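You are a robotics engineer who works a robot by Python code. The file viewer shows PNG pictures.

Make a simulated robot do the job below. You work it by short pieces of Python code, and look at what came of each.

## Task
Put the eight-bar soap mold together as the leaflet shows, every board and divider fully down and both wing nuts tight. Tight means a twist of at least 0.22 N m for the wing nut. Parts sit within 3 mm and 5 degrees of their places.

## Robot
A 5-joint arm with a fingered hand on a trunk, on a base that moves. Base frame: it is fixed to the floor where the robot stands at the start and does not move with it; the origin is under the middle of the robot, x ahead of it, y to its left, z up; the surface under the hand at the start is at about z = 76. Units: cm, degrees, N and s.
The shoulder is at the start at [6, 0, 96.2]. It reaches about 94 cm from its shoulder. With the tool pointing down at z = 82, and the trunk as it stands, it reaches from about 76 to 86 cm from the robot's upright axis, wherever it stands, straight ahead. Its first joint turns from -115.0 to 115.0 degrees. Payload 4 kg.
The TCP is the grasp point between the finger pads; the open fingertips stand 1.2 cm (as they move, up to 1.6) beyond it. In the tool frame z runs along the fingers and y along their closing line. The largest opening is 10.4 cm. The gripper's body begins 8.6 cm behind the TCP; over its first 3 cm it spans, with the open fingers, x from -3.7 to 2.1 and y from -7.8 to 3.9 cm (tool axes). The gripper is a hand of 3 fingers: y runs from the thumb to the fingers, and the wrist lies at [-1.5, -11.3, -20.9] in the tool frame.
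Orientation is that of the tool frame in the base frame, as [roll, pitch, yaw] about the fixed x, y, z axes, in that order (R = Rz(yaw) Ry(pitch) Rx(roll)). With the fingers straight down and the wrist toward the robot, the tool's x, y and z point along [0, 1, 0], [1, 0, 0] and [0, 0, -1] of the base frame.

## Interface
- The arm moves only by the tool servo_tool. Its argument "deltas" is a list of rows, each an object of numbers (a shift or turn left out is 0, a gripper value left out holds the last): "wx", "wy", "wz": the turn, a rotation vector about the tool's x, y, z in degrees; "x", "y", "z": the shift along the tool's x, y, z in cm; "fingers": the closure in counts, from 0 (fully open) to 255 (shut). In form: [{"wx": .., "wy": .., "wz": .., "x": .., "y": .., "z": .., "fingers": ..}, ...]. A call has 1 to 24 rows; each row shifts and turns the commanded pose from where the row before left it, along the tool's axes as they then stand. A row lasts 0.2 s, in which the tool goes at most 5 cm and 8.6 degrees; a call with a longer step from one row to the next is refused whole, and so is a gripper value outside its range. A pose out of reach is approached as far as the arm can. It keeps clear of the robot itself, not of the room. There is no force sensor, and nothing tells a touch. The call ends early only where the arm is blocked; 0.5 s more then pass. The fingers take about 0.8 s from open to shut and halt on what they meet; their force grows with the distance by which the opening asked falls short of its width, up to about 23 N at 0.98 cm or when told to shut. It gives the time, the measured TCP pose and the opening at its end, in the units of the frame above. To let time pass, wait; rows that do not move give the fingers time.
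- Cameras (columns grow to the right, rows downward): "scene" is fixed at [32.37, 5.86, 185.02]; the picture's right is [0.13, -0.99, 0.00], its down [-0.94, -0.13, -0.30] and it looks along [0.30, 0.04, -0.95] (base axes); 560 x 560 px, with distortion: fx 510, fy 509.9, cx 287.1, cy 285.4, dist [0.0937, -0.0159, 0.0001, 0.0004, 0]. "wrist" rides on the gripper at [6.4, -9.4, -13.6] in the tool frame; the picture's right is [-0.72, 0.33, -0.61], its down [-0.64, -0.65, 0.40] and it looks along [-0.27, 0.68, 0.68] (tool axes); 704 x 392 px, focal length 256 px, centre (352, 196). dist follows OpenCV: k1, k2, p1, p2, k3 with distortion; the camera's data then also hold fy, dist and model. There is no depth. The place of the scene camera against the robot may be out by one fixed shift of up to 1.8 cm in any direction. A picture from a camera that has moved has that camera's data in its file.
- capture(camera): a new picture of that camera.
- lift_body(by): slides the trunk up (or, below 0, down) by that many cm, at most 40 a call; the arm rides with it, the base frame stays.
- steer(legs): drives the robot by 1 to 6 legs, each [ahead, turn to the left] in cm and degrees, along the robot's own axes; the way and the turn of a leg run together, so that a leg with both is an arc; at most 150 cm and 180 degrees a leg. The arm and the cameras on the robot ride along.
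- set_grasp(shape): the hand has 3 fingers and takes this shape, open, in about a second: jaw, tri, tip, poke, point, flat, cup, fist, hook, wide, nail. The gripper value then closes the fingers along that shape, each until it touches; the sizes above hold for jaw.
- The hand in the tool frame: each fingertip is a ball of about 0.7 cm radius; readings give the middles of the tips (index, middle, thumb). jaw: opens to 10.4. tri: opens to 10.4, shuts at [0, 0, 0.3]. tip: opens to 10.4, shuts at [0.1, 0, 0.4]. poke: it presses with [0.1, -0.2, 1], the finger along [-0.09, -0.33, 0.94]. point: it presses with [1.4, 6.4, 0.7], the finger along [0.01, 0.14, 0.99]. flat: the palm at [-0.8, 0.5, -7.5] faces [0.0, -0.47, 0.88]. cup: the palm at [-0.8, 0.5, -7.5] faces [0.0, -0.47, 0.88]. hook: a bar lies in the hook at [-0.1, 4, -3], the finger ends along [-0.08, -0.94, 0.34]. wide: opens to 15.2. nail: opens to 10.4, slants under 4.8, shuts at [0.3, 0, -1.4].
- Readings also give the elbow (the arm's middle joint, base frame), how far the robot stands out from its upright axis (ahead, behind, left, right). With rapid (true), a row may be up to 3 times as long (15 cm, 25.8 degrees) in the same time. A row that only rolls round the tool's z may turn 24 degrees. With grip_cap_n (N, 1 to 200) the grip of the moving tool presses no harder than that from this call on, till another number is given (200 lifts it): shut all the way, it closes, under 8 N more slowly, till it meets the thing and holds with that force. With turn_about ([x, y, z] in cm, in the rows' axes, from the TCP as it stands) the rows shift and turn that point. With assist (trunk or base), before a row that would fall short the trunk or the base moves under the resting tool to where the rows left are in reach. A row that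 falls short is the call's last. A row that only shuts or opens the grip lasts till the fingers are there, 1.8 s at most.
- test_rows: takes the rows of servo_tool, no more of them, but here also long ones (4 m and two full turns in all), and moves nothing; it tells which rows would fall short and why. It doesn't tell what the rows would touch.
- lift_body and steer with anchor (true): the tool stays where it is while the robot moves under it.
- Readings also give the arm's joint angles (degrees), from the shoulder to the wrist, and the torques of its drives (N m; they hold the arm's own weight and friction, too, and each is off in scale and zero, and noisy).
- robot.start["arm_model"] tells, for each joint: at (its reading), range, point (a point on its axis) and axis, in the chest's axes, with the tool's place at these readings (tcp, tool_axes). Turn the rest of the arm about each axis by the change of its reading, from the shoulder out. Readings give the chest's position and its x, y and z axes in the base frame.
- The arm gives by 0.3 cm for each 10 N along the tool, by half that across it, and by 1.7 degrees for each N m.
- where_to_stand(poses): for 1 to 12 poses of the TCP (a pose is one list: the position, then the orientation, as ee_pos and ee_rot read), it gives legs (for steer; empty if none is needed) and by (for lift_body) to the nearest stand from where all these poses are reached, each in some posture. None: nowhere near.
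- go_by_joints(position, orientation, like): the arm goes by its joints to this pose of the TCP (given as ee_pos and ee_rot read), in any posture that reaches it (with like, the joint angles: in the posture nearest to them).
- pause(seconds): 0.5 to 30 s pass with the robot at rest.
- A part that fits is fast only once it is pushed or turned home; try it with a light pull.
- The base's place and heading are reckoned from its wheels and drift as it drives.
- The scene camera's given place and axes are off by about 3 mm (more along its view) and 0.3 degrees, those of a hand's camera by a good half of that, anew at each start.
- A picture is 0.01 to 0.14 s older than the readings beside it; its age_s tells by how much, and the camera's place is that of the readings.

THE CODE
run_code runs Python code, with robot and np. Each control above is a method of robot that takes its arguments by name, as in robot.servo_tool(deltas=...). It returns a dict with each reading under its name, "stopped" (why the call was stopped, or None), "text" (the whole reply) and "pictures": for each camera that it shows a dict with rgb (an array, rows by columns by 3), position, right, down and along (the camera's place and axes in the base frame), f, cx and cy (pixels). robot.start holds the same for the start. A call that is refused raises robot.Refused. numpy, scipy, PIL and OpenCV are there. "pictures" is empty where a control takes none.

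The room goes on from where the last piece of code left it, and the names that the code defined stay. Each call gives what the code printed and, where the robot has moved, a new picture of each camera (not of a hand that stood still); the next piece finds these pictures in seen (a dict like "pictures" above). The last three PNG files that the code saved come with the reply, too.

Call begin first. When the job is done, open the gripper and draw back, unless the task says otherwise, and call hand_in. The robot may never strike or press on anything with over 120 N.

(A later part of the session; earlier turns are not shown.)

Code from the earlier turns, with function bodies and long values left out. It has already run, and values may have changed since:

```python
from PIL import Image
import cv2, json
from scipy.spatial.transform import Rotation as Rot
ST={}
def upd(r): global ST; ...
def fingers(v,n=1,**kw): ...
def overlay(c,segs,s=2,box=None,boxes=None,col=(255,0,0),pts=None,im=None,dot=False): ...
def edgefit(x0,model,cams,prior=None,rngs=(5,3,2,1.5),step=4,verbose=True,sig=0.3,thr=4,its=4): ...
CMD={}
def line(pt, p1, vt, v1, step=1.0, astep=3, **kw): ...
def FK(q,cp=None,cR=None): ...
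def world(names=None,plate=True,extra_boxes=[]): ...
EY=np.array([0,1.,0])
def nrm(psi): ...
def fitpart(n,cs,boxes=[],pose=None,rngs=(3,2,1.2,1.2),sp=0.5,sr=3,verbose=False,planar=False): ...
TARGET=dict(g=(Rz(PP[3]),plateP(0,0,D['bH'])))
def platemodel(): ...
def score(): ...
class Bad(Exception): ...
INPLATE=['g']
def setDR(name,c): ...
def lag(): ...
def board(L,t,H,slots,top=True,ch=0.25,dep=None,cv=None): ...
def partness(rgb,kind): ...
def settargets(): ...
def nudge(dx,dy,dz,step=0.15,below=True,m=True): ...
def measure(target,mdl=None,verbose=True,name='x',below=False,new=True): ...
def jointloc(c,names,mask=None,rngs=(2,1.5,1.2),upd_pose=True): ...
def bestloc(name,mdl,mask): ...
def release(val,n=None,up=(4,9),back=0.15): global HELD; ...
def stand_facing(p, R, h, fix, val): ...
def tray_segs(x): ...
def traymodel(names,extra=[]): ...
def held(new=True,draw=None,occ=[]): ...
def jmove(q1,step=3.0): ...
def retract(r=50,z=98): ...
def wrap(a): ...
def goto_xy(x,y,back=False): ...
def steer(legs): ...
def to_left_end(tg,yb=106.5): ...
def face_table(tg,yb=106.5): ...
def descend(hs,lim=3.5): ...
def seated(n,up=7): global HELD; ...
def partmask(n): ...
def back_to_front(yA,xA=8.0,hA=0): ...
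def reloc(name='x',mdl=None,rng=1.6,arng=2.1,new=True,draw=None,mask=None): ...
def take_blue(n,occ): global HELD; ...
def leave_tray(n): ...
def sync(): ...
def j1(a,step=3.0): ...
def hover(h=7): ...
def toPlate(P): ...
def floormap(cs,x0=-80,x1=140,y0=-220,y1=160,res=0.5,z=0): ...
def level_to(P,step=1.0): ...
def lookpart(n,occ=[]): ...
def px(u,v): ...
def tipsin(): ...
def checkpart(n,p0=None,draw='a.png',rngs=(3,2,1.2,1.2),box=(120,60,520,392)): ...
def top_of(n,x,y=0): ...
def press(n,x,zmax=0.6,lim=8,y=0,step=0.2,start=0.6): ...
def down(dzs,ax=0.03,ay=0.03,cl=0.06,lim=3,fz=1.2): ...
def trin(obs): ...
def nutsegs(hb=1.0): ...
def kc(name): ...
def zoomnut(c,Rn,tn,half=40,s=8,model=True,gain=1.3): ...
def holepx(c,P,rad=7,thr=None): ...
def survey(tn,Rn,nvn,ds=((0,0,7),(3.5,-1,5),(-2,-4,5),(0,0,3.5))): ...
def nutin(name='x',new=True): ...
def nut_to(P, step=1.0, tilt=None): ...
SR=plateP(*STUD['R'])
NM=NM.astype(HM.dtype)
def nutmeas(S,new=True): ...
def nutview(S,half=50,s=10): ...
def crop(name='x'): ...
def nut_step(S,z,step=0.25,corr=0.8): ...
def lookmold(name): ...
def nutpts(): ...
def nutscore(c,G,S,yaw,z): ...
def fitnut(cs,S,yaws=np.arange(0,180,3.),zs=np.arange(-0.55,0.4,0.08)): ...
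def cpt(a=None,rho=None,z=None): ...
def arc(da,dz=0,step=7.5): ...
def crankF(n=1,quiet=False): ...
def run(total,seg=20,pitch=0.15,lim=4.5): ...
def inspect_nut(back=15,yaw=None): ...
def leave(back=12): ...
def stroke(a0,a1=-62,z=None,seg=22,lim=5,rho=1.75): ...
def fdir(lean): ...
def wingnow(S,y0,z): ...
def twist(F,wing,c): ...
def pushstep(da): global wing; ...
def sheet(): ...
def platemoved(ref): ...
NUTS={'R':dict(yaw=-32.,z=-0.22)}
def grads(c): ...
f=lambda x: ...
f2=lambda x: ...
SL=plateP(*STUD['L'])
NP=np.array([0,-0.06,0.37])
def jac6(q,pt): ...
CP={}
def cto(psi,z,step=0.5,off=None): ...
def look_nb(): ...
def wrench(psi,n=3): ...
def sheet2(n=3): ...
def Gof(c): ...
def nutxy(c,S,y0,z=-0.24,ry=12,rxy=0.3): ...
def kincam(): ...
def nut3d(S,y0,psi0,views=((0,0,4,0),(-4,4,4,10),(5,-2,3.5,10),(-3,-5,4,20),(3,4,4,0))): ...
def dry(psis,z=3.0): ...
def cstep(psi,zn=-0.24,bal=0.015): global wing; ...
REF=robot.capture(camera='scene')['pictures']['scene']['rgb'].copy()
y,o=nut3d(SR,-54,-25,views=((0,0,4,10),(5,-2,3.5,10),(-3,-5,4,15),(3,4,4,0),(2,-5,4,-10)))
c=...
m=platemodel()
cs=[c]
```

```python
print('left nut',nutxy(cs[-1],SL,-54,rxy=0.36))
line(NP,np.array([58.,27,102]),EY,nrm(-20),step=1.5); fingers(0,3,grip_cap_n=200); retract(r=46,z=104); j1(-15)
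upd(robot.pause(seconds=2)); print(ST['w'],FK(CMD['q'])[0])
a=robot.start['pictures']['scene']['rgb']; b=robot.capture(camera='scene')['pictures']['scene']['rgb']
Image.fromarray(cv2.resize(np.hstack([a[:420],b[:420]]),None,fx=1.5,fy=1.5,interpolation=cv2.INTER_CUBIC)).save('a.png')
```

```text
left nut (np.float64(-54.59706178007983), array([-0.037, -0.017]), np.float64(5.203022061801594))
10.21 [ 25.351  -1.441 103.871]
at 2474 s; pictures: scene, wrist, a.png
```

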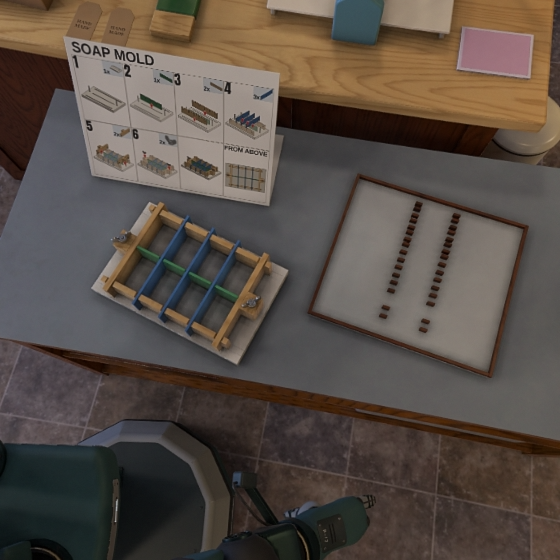

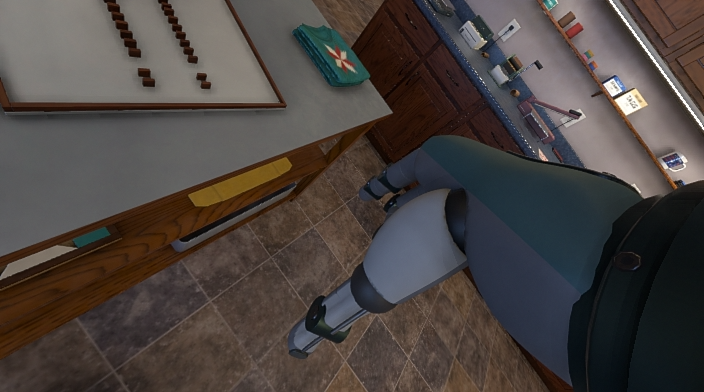

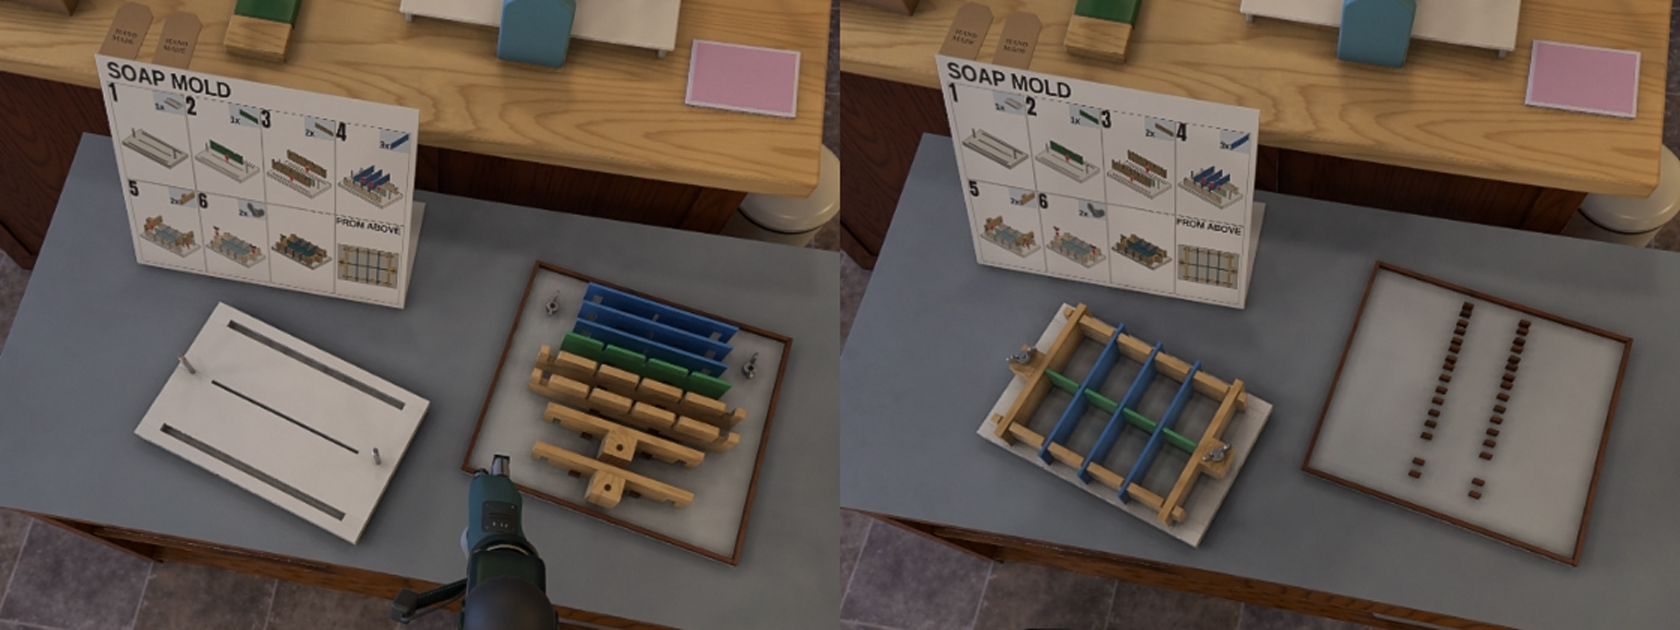

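Request:
hand_in()

```text
Handed in.
```

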